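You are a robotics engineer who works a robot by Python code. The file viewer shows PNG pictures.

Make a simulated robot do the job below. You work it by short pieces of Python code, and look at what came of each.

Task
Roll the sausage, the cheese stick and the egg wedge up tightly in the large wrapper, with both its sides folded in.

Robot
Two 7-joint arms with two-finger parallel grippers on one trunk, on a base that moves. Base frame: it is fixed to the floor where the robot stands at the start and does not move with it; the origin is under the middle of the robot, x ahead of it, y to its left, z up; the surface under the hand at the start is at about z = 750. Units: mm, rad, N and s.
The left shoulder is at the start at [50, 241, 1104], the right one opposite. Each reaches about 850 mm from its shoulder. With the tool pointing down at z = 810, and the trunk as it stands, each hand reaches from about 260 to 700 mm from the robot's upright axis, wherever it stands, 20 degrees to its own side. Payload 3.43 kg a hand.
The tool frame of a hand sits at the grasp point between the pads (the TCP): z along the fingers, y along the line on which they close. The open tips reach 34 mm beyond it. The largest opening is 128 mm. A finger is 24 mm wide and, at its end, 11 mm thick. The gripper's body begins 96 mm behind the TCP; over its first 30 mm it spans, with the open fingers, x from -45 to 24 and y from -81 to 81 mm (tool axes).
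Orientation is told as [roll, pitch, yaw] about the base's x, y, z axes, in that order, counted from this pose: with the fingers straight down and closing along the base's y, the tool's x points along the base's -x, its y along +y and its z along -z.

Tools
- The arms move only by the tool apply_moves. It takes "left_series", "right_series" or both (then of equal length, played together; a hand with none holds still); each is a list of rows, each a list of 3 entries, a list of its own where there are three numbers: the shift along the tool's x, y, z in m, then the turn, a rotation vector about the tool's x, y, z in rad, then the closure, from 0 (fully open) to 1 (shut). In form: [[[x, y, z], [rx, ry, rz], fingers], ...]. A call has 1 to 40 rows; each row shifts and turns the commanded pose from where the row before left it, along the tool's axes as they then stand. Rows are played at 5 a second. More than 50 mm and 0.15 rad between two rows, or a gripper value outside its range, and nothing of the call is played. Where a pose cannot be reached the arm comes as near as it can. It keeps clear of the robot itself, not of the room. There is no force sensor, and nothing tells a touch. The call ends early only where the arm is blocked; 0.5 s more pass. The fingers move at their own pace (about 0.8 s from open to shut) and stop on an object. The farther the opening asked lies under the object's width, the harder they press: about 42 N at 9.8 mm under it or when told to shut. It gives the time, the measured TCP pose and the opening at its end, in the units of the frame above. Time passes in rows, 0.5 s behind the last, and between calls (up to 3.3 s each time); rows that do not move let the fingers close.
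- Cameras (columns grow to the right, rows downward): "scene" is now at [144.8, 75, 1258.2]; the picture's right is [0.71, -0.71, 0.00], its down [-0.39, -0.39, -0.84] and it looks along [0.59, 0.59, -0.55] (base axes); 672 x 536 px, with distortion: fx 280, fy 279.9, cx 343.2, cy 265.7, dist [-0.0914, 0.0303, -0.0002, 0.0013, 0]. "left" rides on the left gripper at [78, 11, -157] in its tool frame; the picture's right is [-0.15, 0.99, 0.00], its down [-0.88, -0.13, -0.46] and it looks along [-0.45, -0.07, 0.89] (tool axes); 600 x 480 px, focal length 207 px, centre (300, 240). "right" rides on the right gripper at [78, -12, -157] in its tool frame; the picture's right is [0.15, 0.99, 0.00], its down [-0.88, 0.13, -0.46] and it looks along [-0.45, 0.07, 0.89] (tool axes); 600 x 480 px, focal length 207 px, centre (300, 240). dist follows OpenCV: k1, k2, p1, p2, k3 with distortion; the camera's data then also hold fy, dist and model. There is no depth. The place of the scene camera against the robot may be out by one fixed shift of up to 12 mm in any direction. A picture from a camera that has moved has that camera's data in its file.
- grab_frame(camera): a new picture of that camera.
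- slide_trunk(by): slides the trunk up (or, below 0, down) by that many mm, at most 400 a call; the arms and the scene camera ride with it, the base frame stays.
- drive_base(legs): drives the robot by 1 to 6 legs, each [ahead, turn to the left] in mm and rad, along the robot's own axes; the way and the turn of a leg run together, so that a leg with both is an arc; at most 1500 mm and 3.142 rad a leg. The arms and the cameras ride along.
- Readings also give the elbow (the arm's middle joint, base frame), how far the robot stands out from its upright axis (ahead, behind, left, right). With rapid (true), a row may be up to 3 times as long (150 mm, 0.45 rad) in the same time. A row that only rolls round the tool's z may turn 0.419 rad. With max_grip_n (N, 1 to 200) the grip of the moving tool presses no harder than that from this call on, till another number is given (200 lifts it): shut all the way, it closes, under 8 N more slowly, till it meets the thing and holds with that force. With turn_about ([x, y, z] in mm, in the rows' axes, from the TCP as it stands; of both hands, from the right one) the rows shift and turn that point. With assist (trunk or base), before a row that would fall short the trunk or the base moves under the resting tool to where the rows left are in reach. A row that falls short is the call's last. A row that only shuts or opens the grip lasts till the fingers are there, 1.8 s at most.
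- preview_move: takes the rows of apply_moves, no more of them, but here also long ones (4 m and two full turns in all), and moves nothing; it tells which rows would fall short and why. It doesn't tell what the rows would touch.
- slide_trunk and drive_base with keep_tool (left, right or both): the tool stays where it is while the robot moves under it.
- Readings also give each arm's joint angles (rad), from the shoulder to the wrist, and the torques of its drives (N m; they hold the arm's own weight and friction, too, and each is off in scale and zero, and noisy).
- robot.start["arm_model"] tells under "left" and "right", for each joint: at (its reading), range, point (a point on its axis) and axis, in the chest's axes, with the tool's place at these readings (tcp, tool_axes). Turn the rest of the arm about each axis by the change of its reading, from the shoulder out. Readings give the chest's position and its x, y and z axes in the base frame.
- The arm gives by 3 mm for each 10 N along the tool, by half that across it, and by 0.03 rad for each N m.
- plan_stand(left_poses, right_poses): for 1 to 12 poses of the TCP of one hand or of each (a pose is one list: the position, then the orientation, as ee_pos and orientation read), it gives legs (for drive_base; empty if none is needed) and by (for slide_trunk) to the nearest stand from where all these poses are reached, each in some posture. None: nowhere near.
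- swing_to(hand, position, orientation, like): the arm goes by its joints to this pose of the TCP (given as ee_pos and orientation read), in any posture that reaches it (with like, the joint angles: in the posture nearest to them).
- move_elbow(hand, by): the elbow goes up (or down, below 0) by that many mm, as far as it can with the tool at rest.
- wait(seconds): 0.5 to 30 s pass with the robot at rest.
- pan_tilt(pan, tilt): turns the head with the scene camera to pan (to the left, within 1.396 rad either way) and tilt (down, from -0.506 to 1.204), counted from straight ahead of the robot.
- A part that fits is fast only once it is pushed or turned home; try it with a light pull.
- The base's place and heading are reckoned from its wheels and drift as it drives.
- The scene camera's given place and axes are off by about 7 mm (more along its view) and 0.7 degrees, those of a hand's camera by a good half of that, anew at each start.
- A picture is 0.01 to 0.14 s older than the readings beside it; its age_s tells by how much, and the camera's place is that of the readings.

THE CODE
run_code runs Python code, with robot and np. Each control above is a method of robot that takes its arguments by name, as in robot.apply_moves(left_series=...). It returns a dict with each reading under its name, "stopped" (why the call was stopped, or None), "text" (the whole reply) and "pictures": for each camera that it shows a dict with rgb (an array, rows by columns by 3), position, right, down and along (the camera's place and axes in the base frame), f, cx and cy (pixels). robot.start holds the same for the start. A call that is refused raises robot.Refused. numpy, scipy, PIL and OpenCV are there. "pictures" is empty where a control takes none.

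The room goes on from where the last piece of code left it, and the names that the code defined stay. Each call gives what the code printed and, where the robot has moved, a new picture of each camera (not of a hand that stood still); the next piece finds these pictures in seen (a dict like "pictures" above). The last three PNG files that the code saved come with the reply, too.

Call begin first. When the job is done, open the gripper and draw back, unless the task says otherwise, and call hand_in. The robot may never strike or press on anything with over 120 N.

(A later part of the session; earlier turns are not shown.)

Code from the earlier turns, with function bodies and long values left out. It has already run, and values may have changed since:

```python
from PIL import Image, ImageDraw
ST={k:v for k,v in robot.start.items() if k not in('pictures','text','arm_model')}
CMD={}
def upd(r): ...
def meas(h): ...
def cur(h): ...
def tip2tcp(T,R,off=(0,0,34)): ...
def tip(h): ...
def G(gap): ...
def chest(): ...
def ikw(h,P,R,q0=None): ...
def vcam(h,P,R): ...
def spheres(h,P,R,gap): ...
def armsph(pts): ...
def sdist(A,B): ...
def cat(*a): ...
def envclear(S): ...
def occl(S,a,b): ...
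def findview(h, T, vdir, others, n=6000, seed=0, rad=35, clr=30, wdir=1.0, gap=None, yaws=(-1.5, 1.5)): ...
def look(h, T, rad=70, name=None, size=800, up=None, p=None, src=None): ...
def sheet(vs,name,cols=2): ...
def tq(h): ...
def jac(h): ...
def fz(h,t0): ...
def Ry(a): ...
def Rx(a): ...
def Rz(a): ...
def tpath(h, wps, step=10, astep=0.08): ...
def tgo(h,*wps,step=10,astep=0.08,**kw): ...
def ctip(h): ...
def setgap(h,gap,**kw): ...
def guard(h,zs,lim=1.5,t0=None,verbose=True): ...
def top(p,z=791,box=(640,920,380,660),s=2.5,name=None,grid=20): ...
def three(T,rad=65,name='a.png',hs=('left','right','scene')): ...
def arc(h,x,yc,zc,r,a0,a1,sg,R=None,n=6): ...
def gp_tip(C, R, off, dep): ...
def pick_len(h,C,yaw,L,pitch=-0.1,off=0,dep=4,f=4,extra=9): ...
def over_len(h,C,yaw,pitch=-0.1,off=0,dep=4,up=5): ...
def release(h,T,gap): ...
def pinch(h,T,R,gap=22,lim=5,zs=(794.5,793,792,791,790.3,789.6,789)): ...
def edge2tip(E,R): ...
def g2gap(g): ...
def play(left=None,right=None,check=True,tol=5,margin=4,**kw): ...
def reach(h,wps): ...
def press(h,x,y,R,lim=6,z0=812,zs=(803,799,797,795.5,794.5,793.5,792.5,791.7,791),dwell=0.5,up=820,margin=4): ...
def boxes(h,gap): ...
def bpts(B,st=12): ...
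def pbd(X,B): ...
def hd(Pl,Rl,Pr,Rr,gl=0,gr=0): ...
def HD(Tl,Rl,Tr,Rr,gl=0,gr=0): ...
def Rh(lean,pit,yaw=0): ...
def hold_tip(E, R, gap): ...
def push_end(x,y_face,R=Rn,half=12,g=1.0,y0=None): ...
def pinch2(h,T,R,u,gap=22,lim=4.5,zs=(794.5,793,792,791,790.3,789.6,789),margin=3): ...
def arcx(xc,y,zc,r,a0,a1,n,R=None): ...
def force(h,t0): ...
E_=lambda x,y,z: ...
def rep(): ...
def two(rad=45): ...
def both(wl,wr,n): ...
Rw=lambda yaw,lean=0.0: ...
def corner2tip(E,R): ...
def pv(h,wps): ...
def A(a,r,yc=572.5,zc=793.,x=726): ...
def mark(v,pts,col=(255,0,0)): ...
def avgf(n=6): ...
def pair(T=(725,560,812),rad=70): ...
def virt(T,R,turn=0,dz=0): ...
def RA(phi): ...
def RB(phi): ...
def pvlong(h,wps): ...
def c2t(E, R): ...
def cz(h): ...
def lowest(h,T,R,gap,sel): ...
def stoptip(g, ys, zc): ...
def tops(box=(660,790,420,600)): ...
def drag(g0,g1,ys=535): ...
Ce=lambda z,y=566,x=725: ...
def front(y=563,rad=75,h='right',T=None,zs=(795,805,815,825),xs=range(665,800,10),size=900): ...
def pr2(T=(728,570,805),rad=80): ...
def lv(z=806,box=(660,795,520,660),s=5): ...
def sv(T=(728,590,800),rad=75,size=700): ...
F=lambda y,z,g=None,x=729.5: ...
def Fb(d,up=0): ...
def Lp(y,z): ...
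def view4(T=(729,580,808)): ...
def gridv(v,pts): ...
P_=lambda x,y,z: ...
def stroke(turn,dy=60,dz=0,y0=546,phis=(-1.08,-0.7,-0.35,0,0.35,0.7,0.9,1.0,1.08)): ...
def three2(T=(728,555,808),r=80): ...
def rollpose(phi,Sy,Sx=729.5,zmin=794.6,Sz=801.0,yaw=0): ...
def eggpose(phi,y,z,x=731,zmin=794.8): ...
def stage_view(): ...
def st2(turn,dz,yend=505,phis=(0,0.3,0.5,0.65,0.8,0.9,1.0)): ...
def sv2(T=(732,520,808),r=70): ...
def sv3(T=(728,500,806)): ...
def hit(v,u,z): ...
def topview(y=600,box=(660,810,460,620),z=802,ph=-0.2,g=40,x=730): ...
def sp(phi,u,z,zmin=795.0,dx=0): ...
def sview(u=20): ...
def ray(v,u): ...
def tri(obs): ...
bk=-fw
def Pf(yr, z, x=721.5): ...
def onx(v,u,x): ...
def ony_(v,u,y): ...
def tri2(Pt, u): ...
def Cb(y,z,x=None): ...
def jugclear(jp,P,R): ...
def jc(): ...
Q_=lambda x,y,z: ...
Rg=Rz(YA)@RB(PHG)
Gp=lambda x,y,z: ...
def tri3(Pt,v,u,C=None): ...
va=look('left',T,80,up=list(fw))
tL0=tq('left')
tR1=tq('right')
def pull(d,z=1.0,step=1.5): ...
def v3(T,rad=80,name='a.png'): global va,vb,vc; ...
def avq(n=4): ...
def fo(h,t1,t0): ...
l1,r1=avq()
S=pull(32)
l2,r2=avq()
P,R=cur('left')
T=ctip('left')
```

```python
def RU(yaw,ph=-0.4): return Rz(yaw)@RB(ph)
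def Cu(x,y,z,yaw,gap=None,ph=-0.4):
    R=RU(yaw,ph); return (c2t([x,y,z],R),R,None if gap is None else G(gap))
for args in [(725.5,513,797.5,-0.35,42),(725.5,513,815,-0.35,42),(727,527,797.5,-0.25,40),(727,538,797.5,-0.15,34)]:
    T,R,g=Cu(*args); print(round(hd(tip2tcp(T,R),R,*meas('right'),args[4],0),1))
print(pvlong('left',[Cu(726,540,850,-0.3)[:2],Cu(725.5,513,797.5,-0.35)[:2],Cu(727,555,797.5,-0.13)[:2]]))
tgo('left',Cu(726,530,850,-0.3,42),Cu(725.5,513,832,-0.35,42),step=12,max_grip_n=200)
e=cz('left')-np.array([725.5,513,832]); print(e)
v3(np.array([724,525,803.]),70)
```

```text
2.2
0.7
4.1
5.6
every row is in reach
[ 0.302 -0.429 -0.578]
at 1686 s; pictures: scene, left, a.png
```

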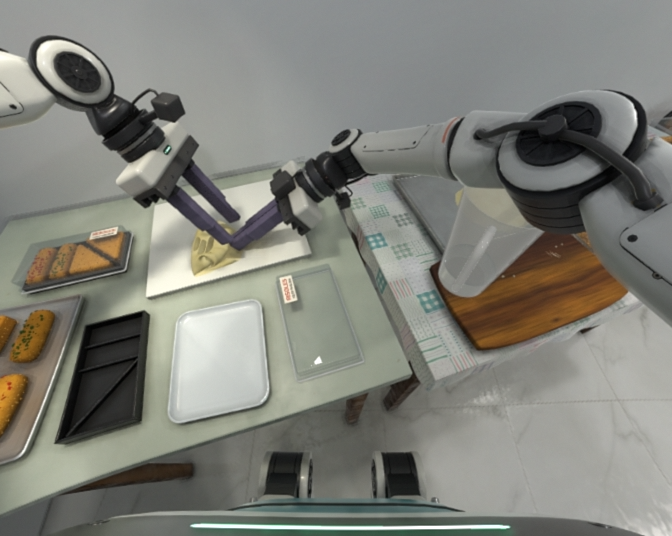

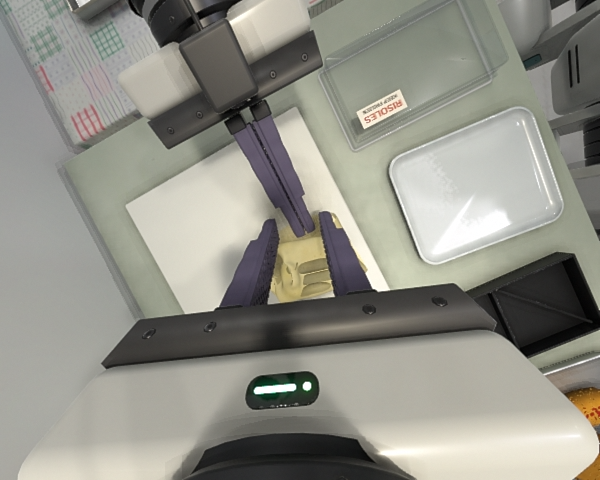

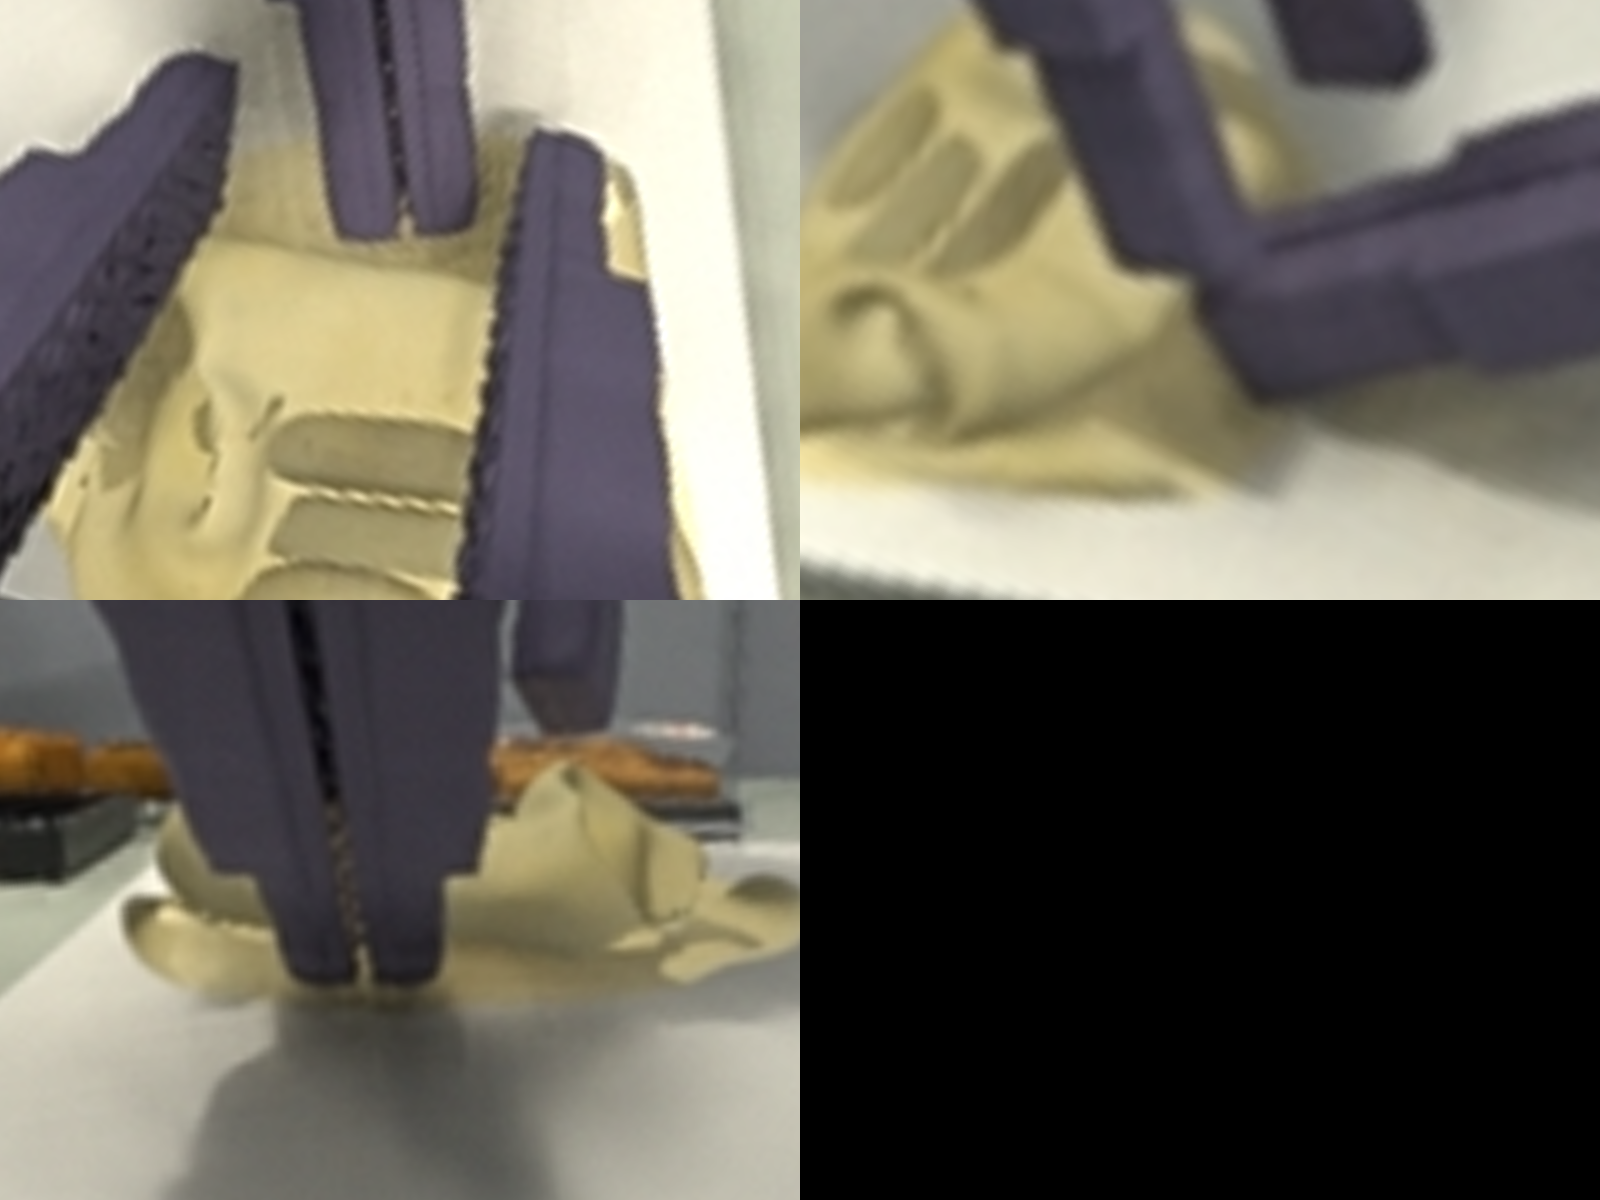

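```python
for gap_ in (44,48,52):
    for x in (725,726.5,728,729.5):
        d_=[]
        for z in (825,815,806,797.5):
            T,R,g=Cu(x,513,z,-0.35); d_.append(round(hd(tip2tcp(T,R),R,*meas('right'),gap_,0),1))
        print(gap_,x,d_)
```

```text
44 725 [np.float64(1.1), np.float64(1.2), np.float64(1.2), np.float64(2.5)]
44 726.5 [np.float64(2.6), np.float64(2.7), np.float64(2.7), np.float64(3.4)]
44 728 [np.float64(4.1), np.float64(3.6), np.float64(2.0), np.float64(2.0)]
44 729.5 [np.float64(5.6), np.float64(3.0), np.float64(0.6), np.float64(0.6)]
48 725 [np.float64(3.0), np.float64(3.1), np.float64(3.1), np.float64(3.8)]
48 726.5 [np.float64(4.5), np.float64(4.6), np.float64(4.6), np.float64(5.1)]
48 728 [np.float64(6.0), np.float64(5.0), np.float64(4.0), np.float64(4.0)]
48 729.5 [np.float64(7.4), np.float64(4.2), np.float64(2.6), np.float64(2.6)]
52 725 [np.float64(4.9), np.float64(5.0), np.float64(5.0), np.float64(5.3)]
52 726.5 [np.float64(6.4), np.float64(6.5), np.float64(6.5), np.float64(6.7)]
52 728 [np.float64(7.9), np.float64(6.6), np.float64(6.0), np.float64(6.0)]
52 729.5 [np.float64(8.0), np.float64(5.6), np.float64(4.6), np.float64(4.6)]
at 1686 s; pictures: none, as the robot has not moved
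```

```python
P,R=cur('left'); play(left=[(P,R,G(49))],check=False,max_grip_n=200)
tgo('left',Cu(727,512.5,832,-0.35),Cu(727,512.5,810,-0.35),step=5,check=False)
tL0=tq('left'); print(cz('left'))
tgo('left',Cu(727,512.5,798.5,-0.35),step=3,check=False); print(cz('left'),force('left',tL0),force('right',tR1))
v3(np.array([724,525,803.]),70,'b.png')
tgo('left',Cu(727,526,798.5,-0.27),step=2,check=False); print(cz('left'),force('left',tL0),force('right',tR1))
v3(np.array([724,535,803.]),70)
```

```text
[726.102 512.671 809.422]
[727.502 511.571 797.322] [-0.5  0.6  0.8] [-0.4 -0.7  0.5]
[727.54  525.508 798.42 ] [ 0.1 -0.3 -1.2] [-0.3 -0.3  1.1]
at 1692 s; pictures: scene, left, b.png, a.png
```

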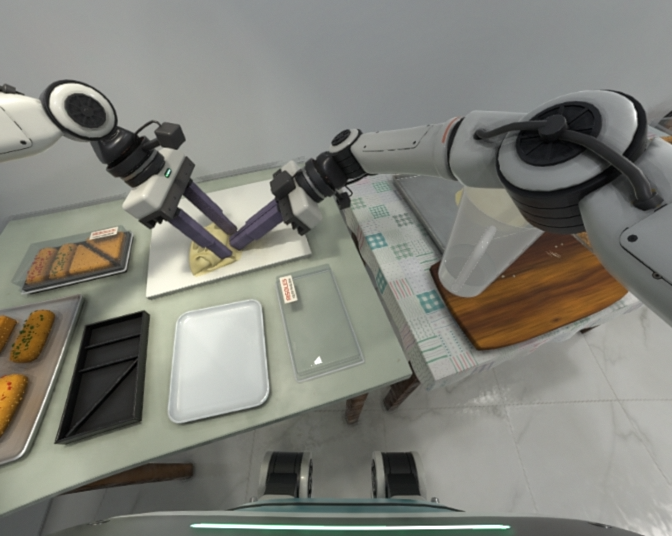

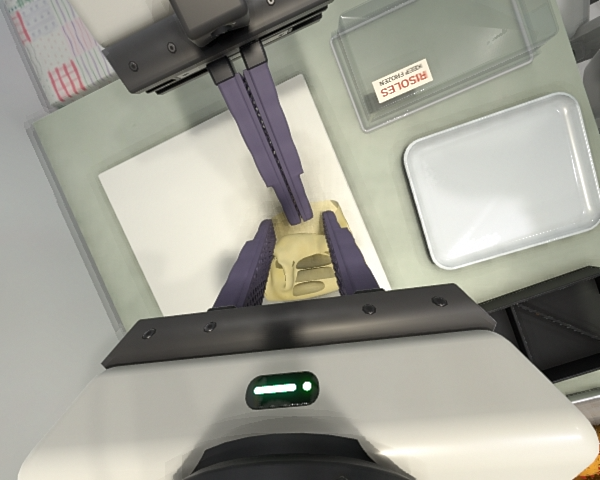

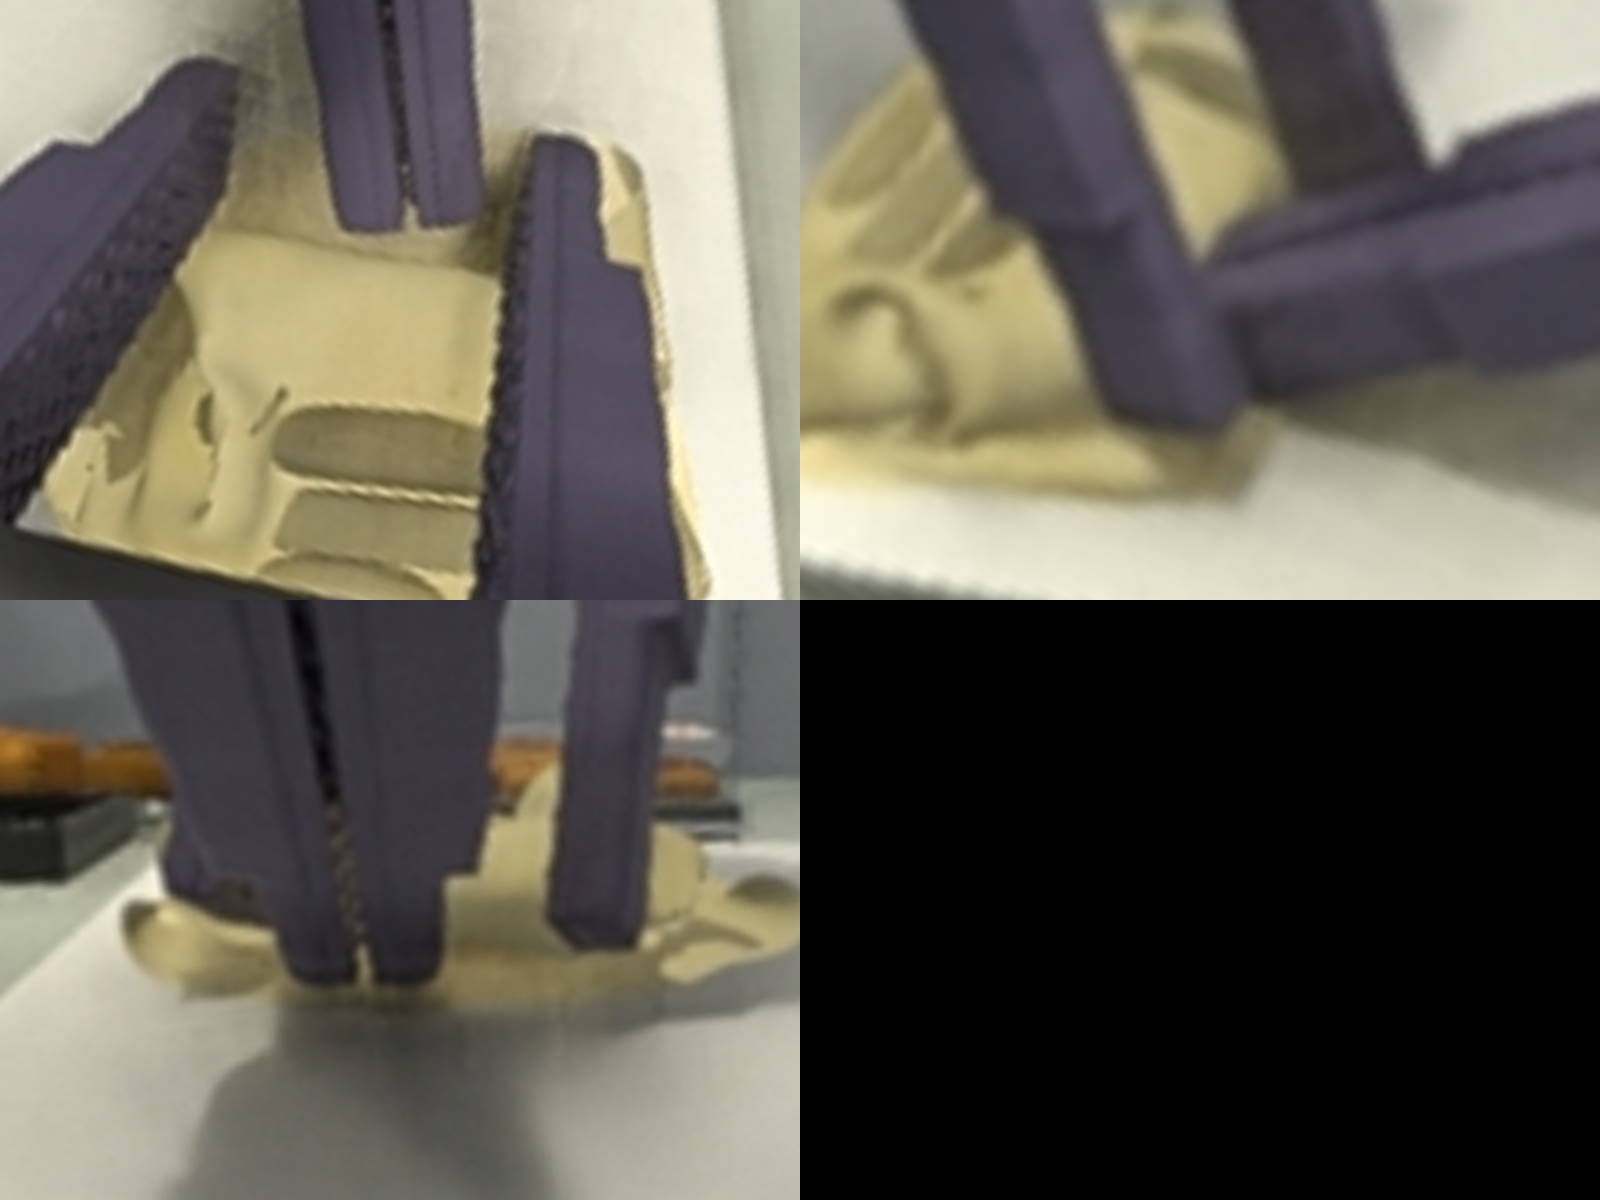

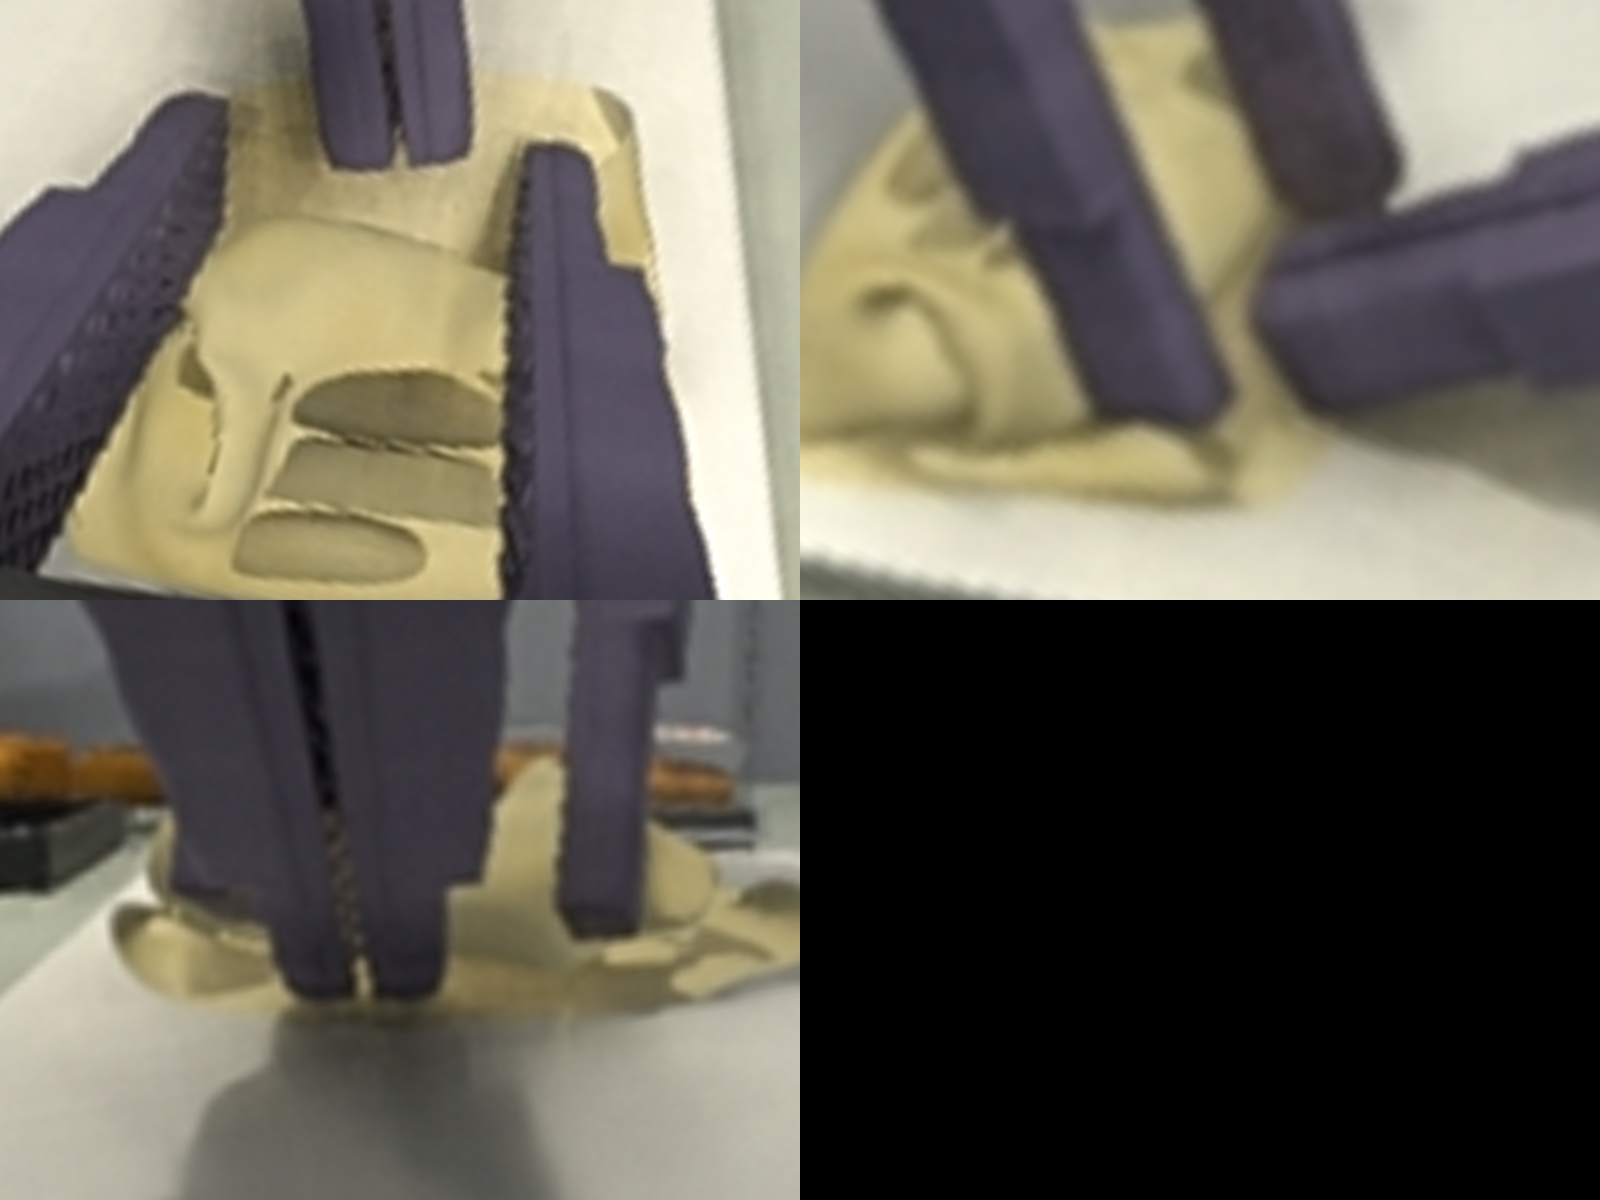

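```python
tgo('left',Cu(727,539,798,-0.16),step=2,check=False); print(cz('left'),force('left',tL0),force('right',tR1))
v3(np.array([726,548,803.]),70)
```

```text
[728.334 538.682 798.22 ] [-0.1  0.1 -0.8] [-0.3  0.4  0.6]
at 1693 s; pictures: scene, left, a.png
```

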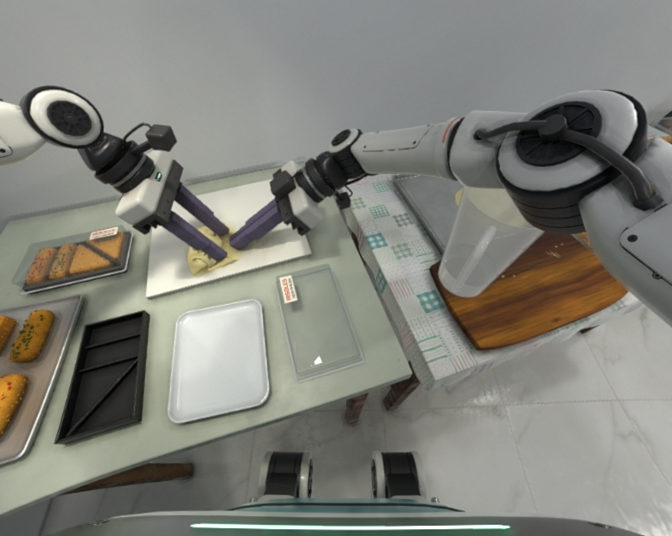

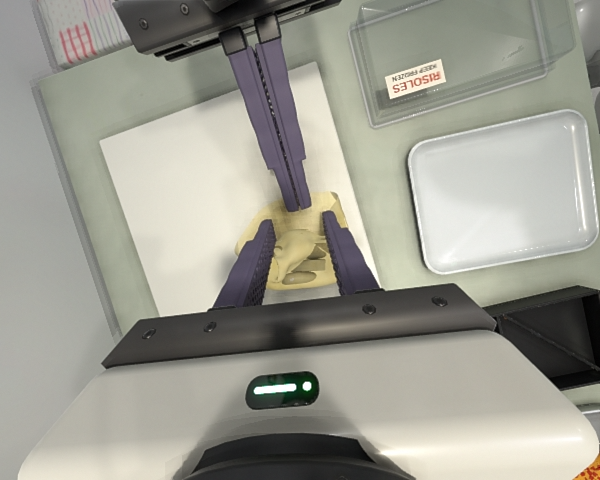

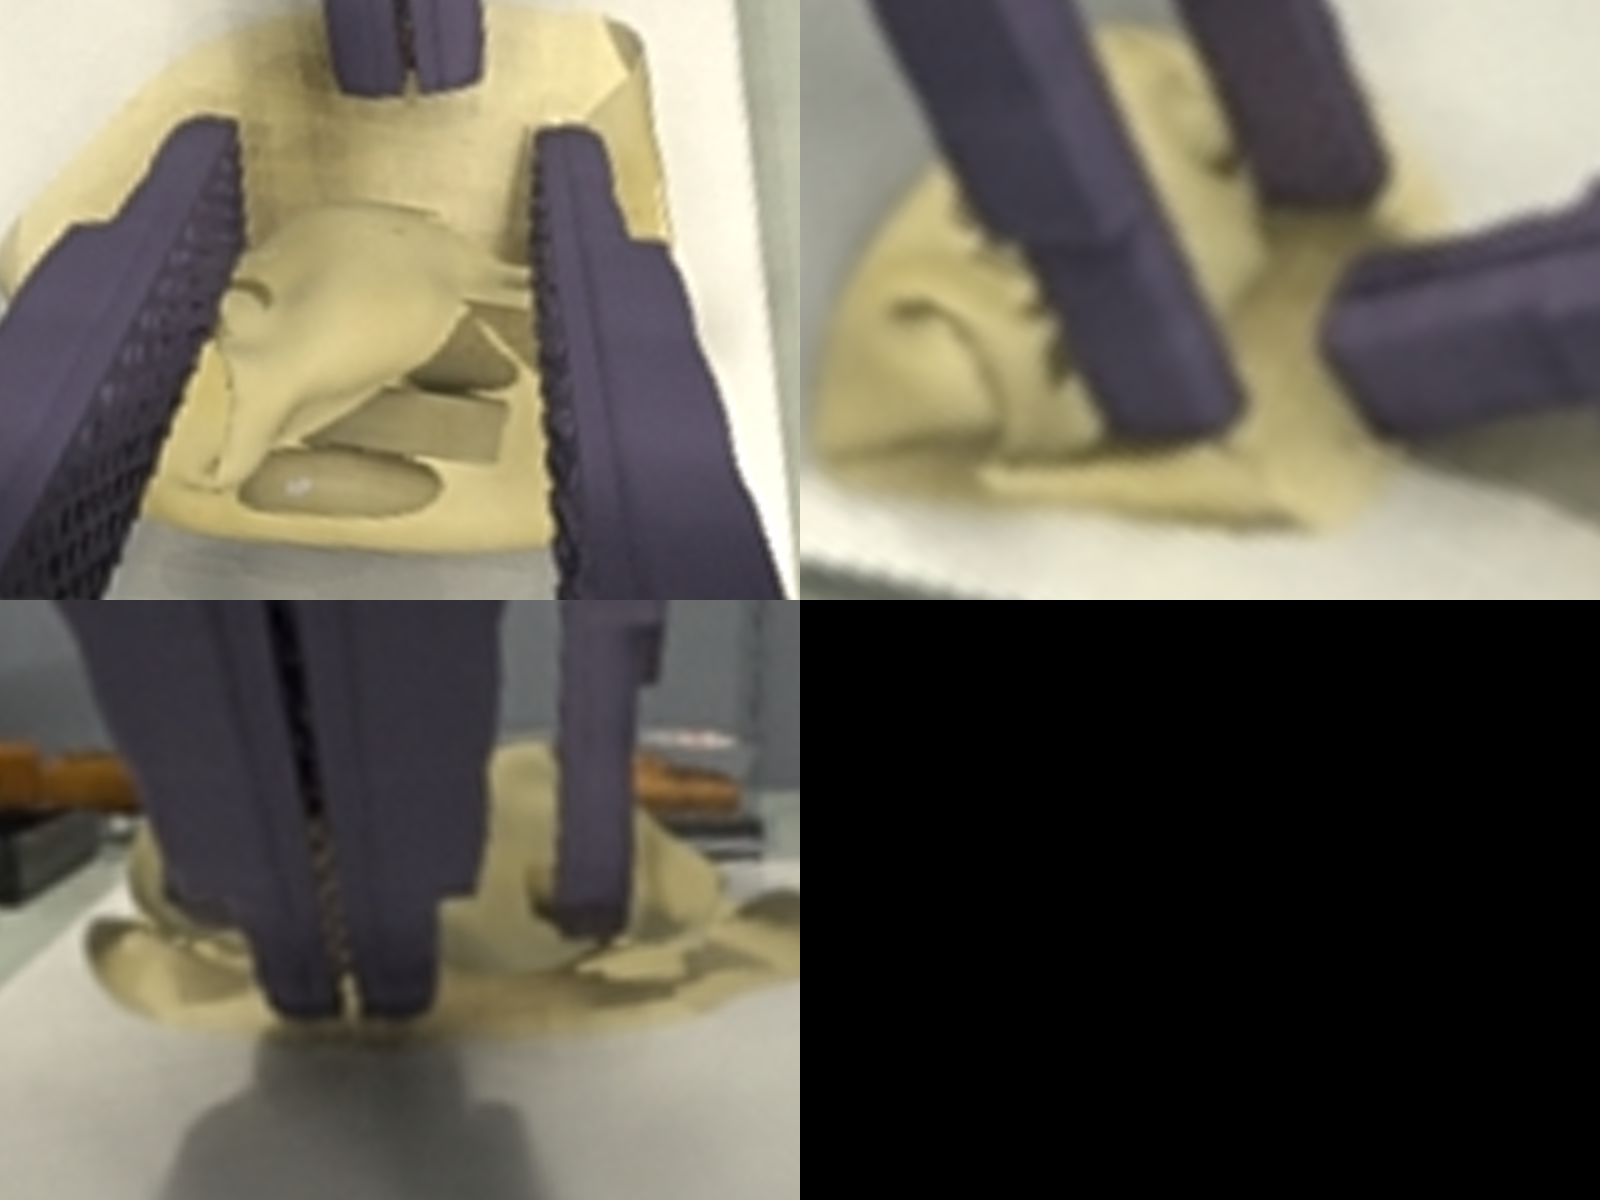

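```python
tgo('left',Cu(728,549,798,-0.13),step=1.5,check=False); print(cz('left'),force('left',tL0),force('right',tR1),cz('right'))
v3(np.array([728,558,803.]),70)
```

```text
[728.322 548.145 796.815] [ 0.1 -0.1 -2.5] [-0.1  0.   0.7] [718.544 502.166 793.333]
at 1695 s; pictures: scene, left, a.png
```

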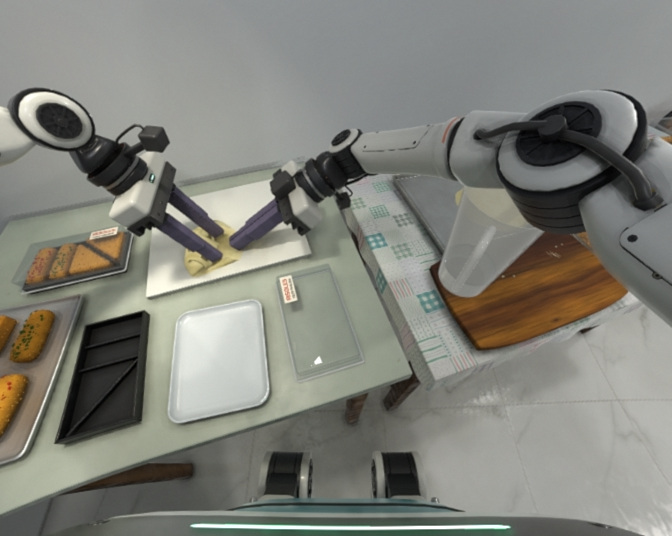

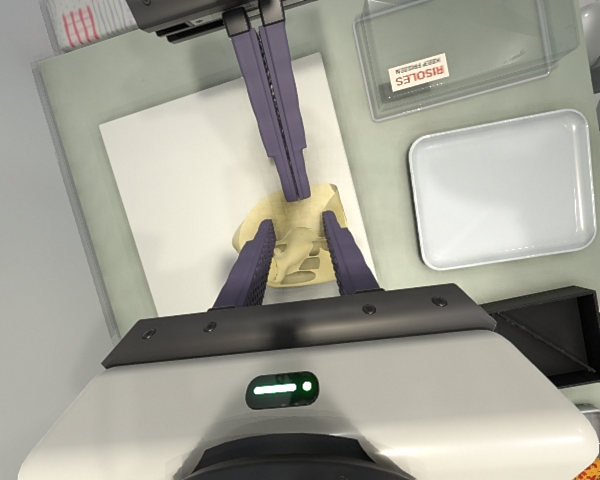

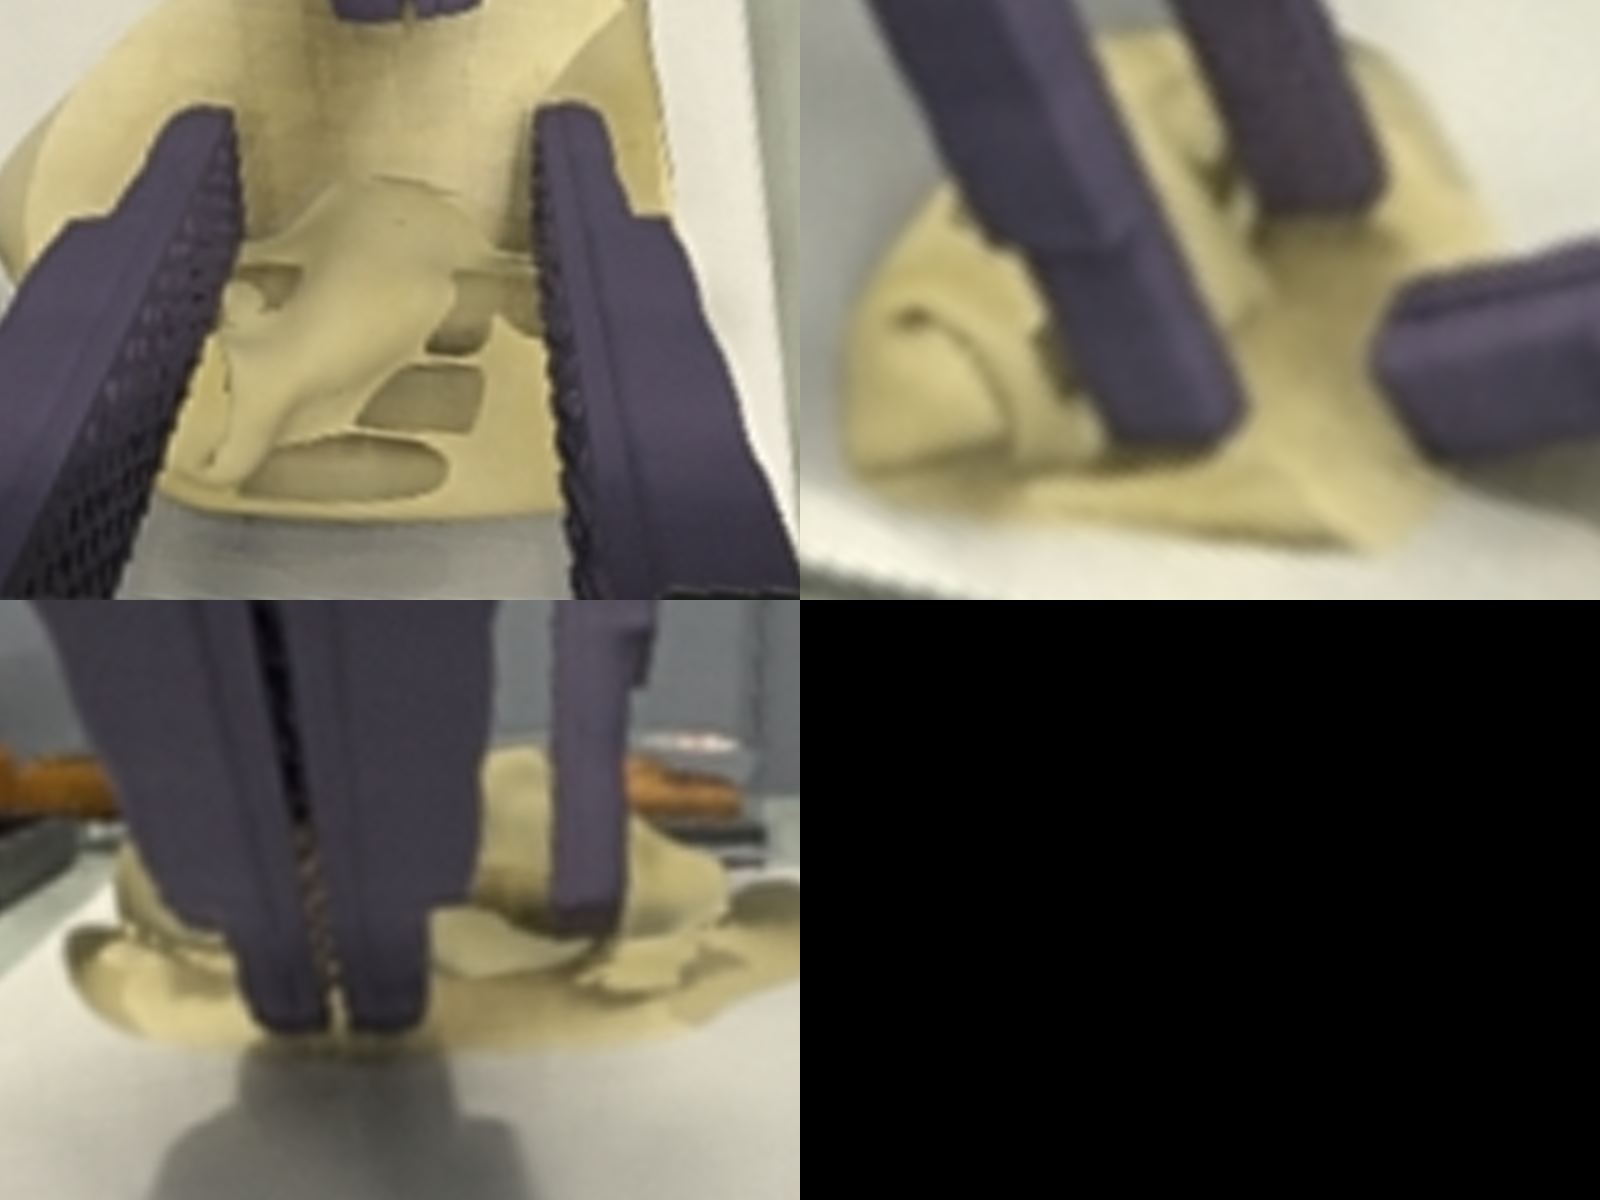

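```python
l1,r1=avq(3)
tgo('left',Cu(729,557,799.3,-0.13),step=1.5,check=False); l2,r2=avq(3); print(cz('left'),fo('left',l2,l1),fo('right',r2,r1),fo('right',r2,tR1),cz('right'))
v3(np.array([729,563,803.]),70)
```

```text
[729.355 556.154 797.915] [ 0.18  0.12 -0.08] [-0.51 -0.83  0.44] [-0.82 -0.86  1.25] [718.576 502.269 793.233]
at 1700 s; pictures: scene, left, a.png
```

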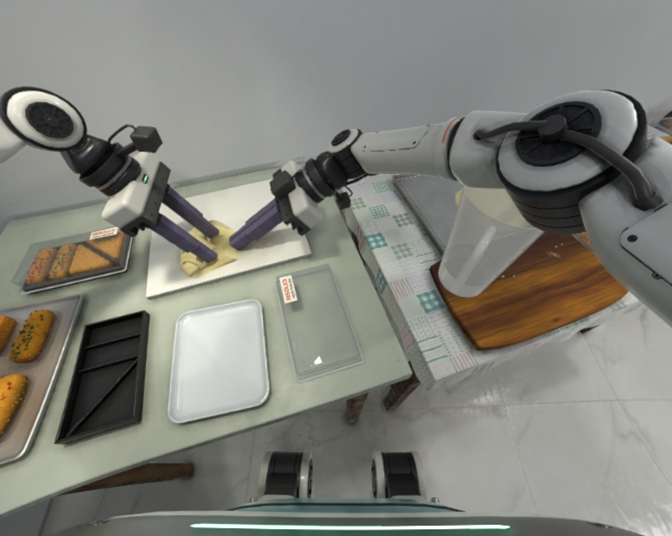

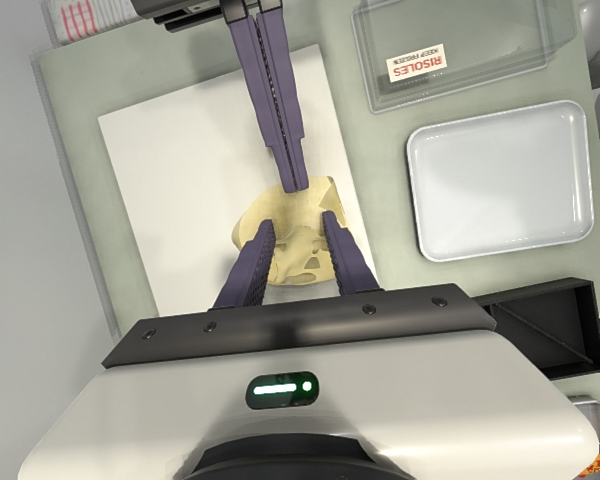

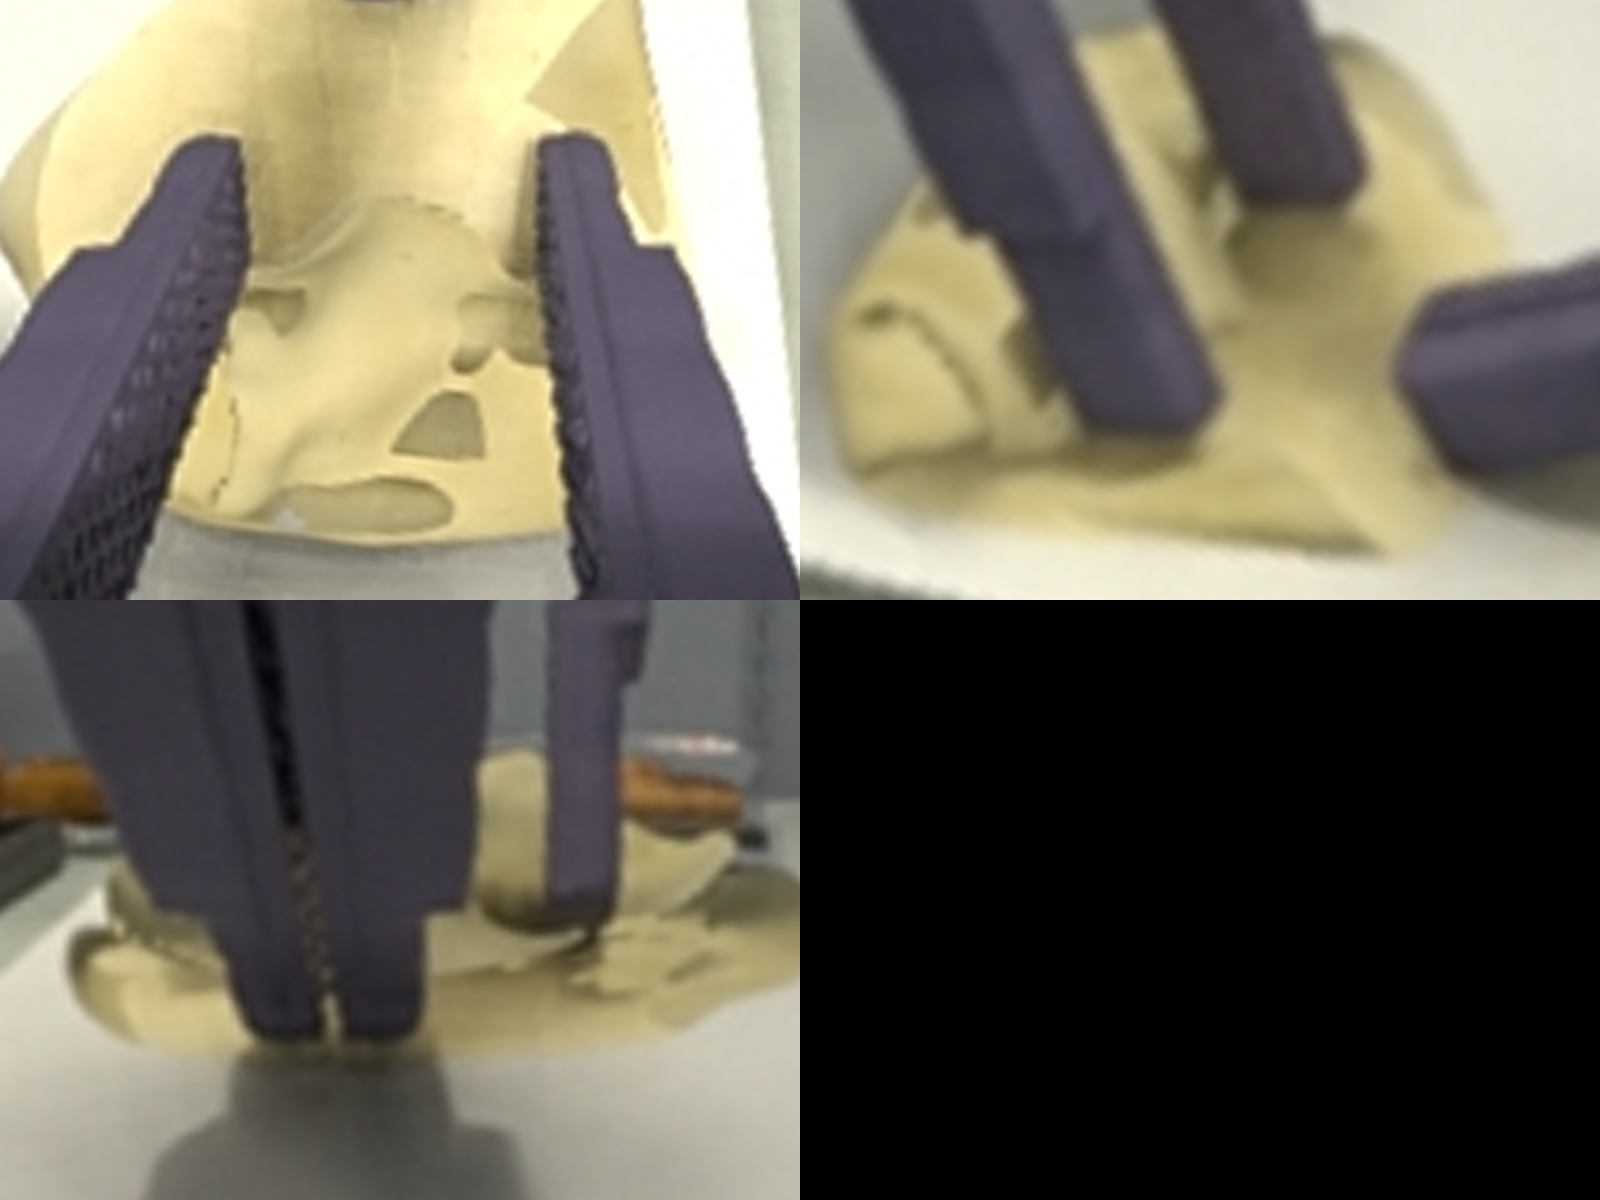

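```python
P,R=cur('left'); play(left=[(P,R,G(53.5))],check=False,max_grip_n=200); play(left=[(P,R,G(58))],check=False,max_grip_n=200)
l3,r3=avq(2); print(ST['left_finger_gap'],cz('left'),fo('right',r3,tR1))
v3(np.array([729,563,803.]),70)
```

```text
57.9 [729.346 555.918 798.418] [-0.51 -0.46  1.12]
at 1702 s; pictures: scene, left, a.png
```

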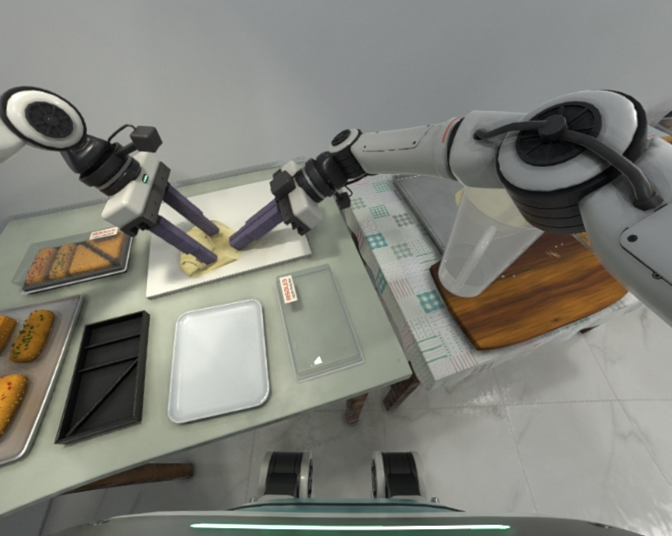

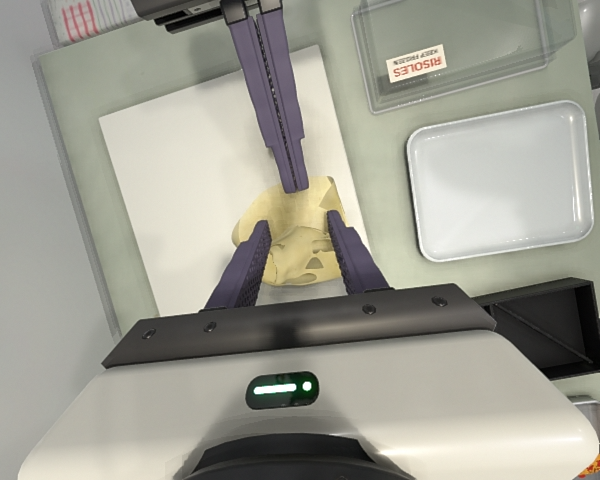

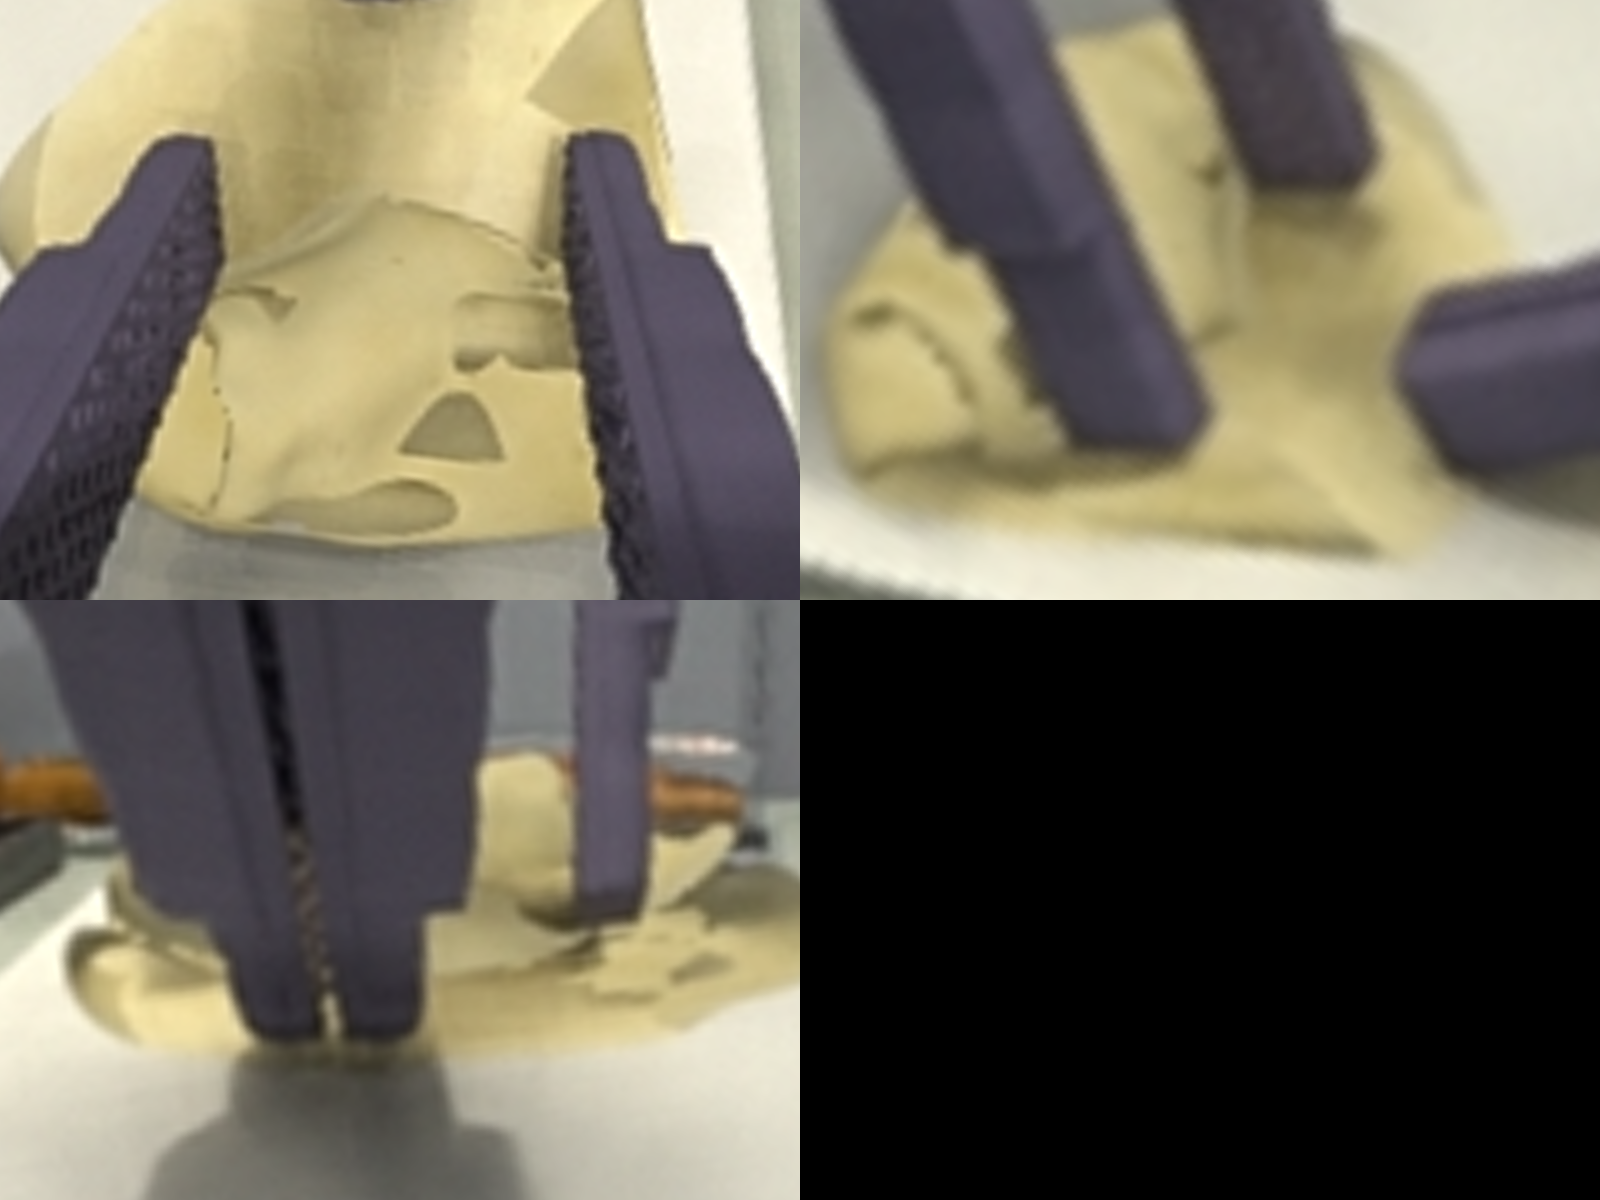

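```python
tgo('left',Cu(728,548,801,-0.13),Cu(728,545,815,-0.13),Cu(729,552,845,-0.13),step=4,check=False)
CMD.pop('left')
pl=topview(640,(650,810,485,625),805)
Image.fromarray(look('right',(728,560,803),70,size=1000)['rgb']).save('c.png')
```

```text
[ 718.149  598.533 1059.832]
at 1707 s; pictures: scene, left, b.png, a.png, c.png
```

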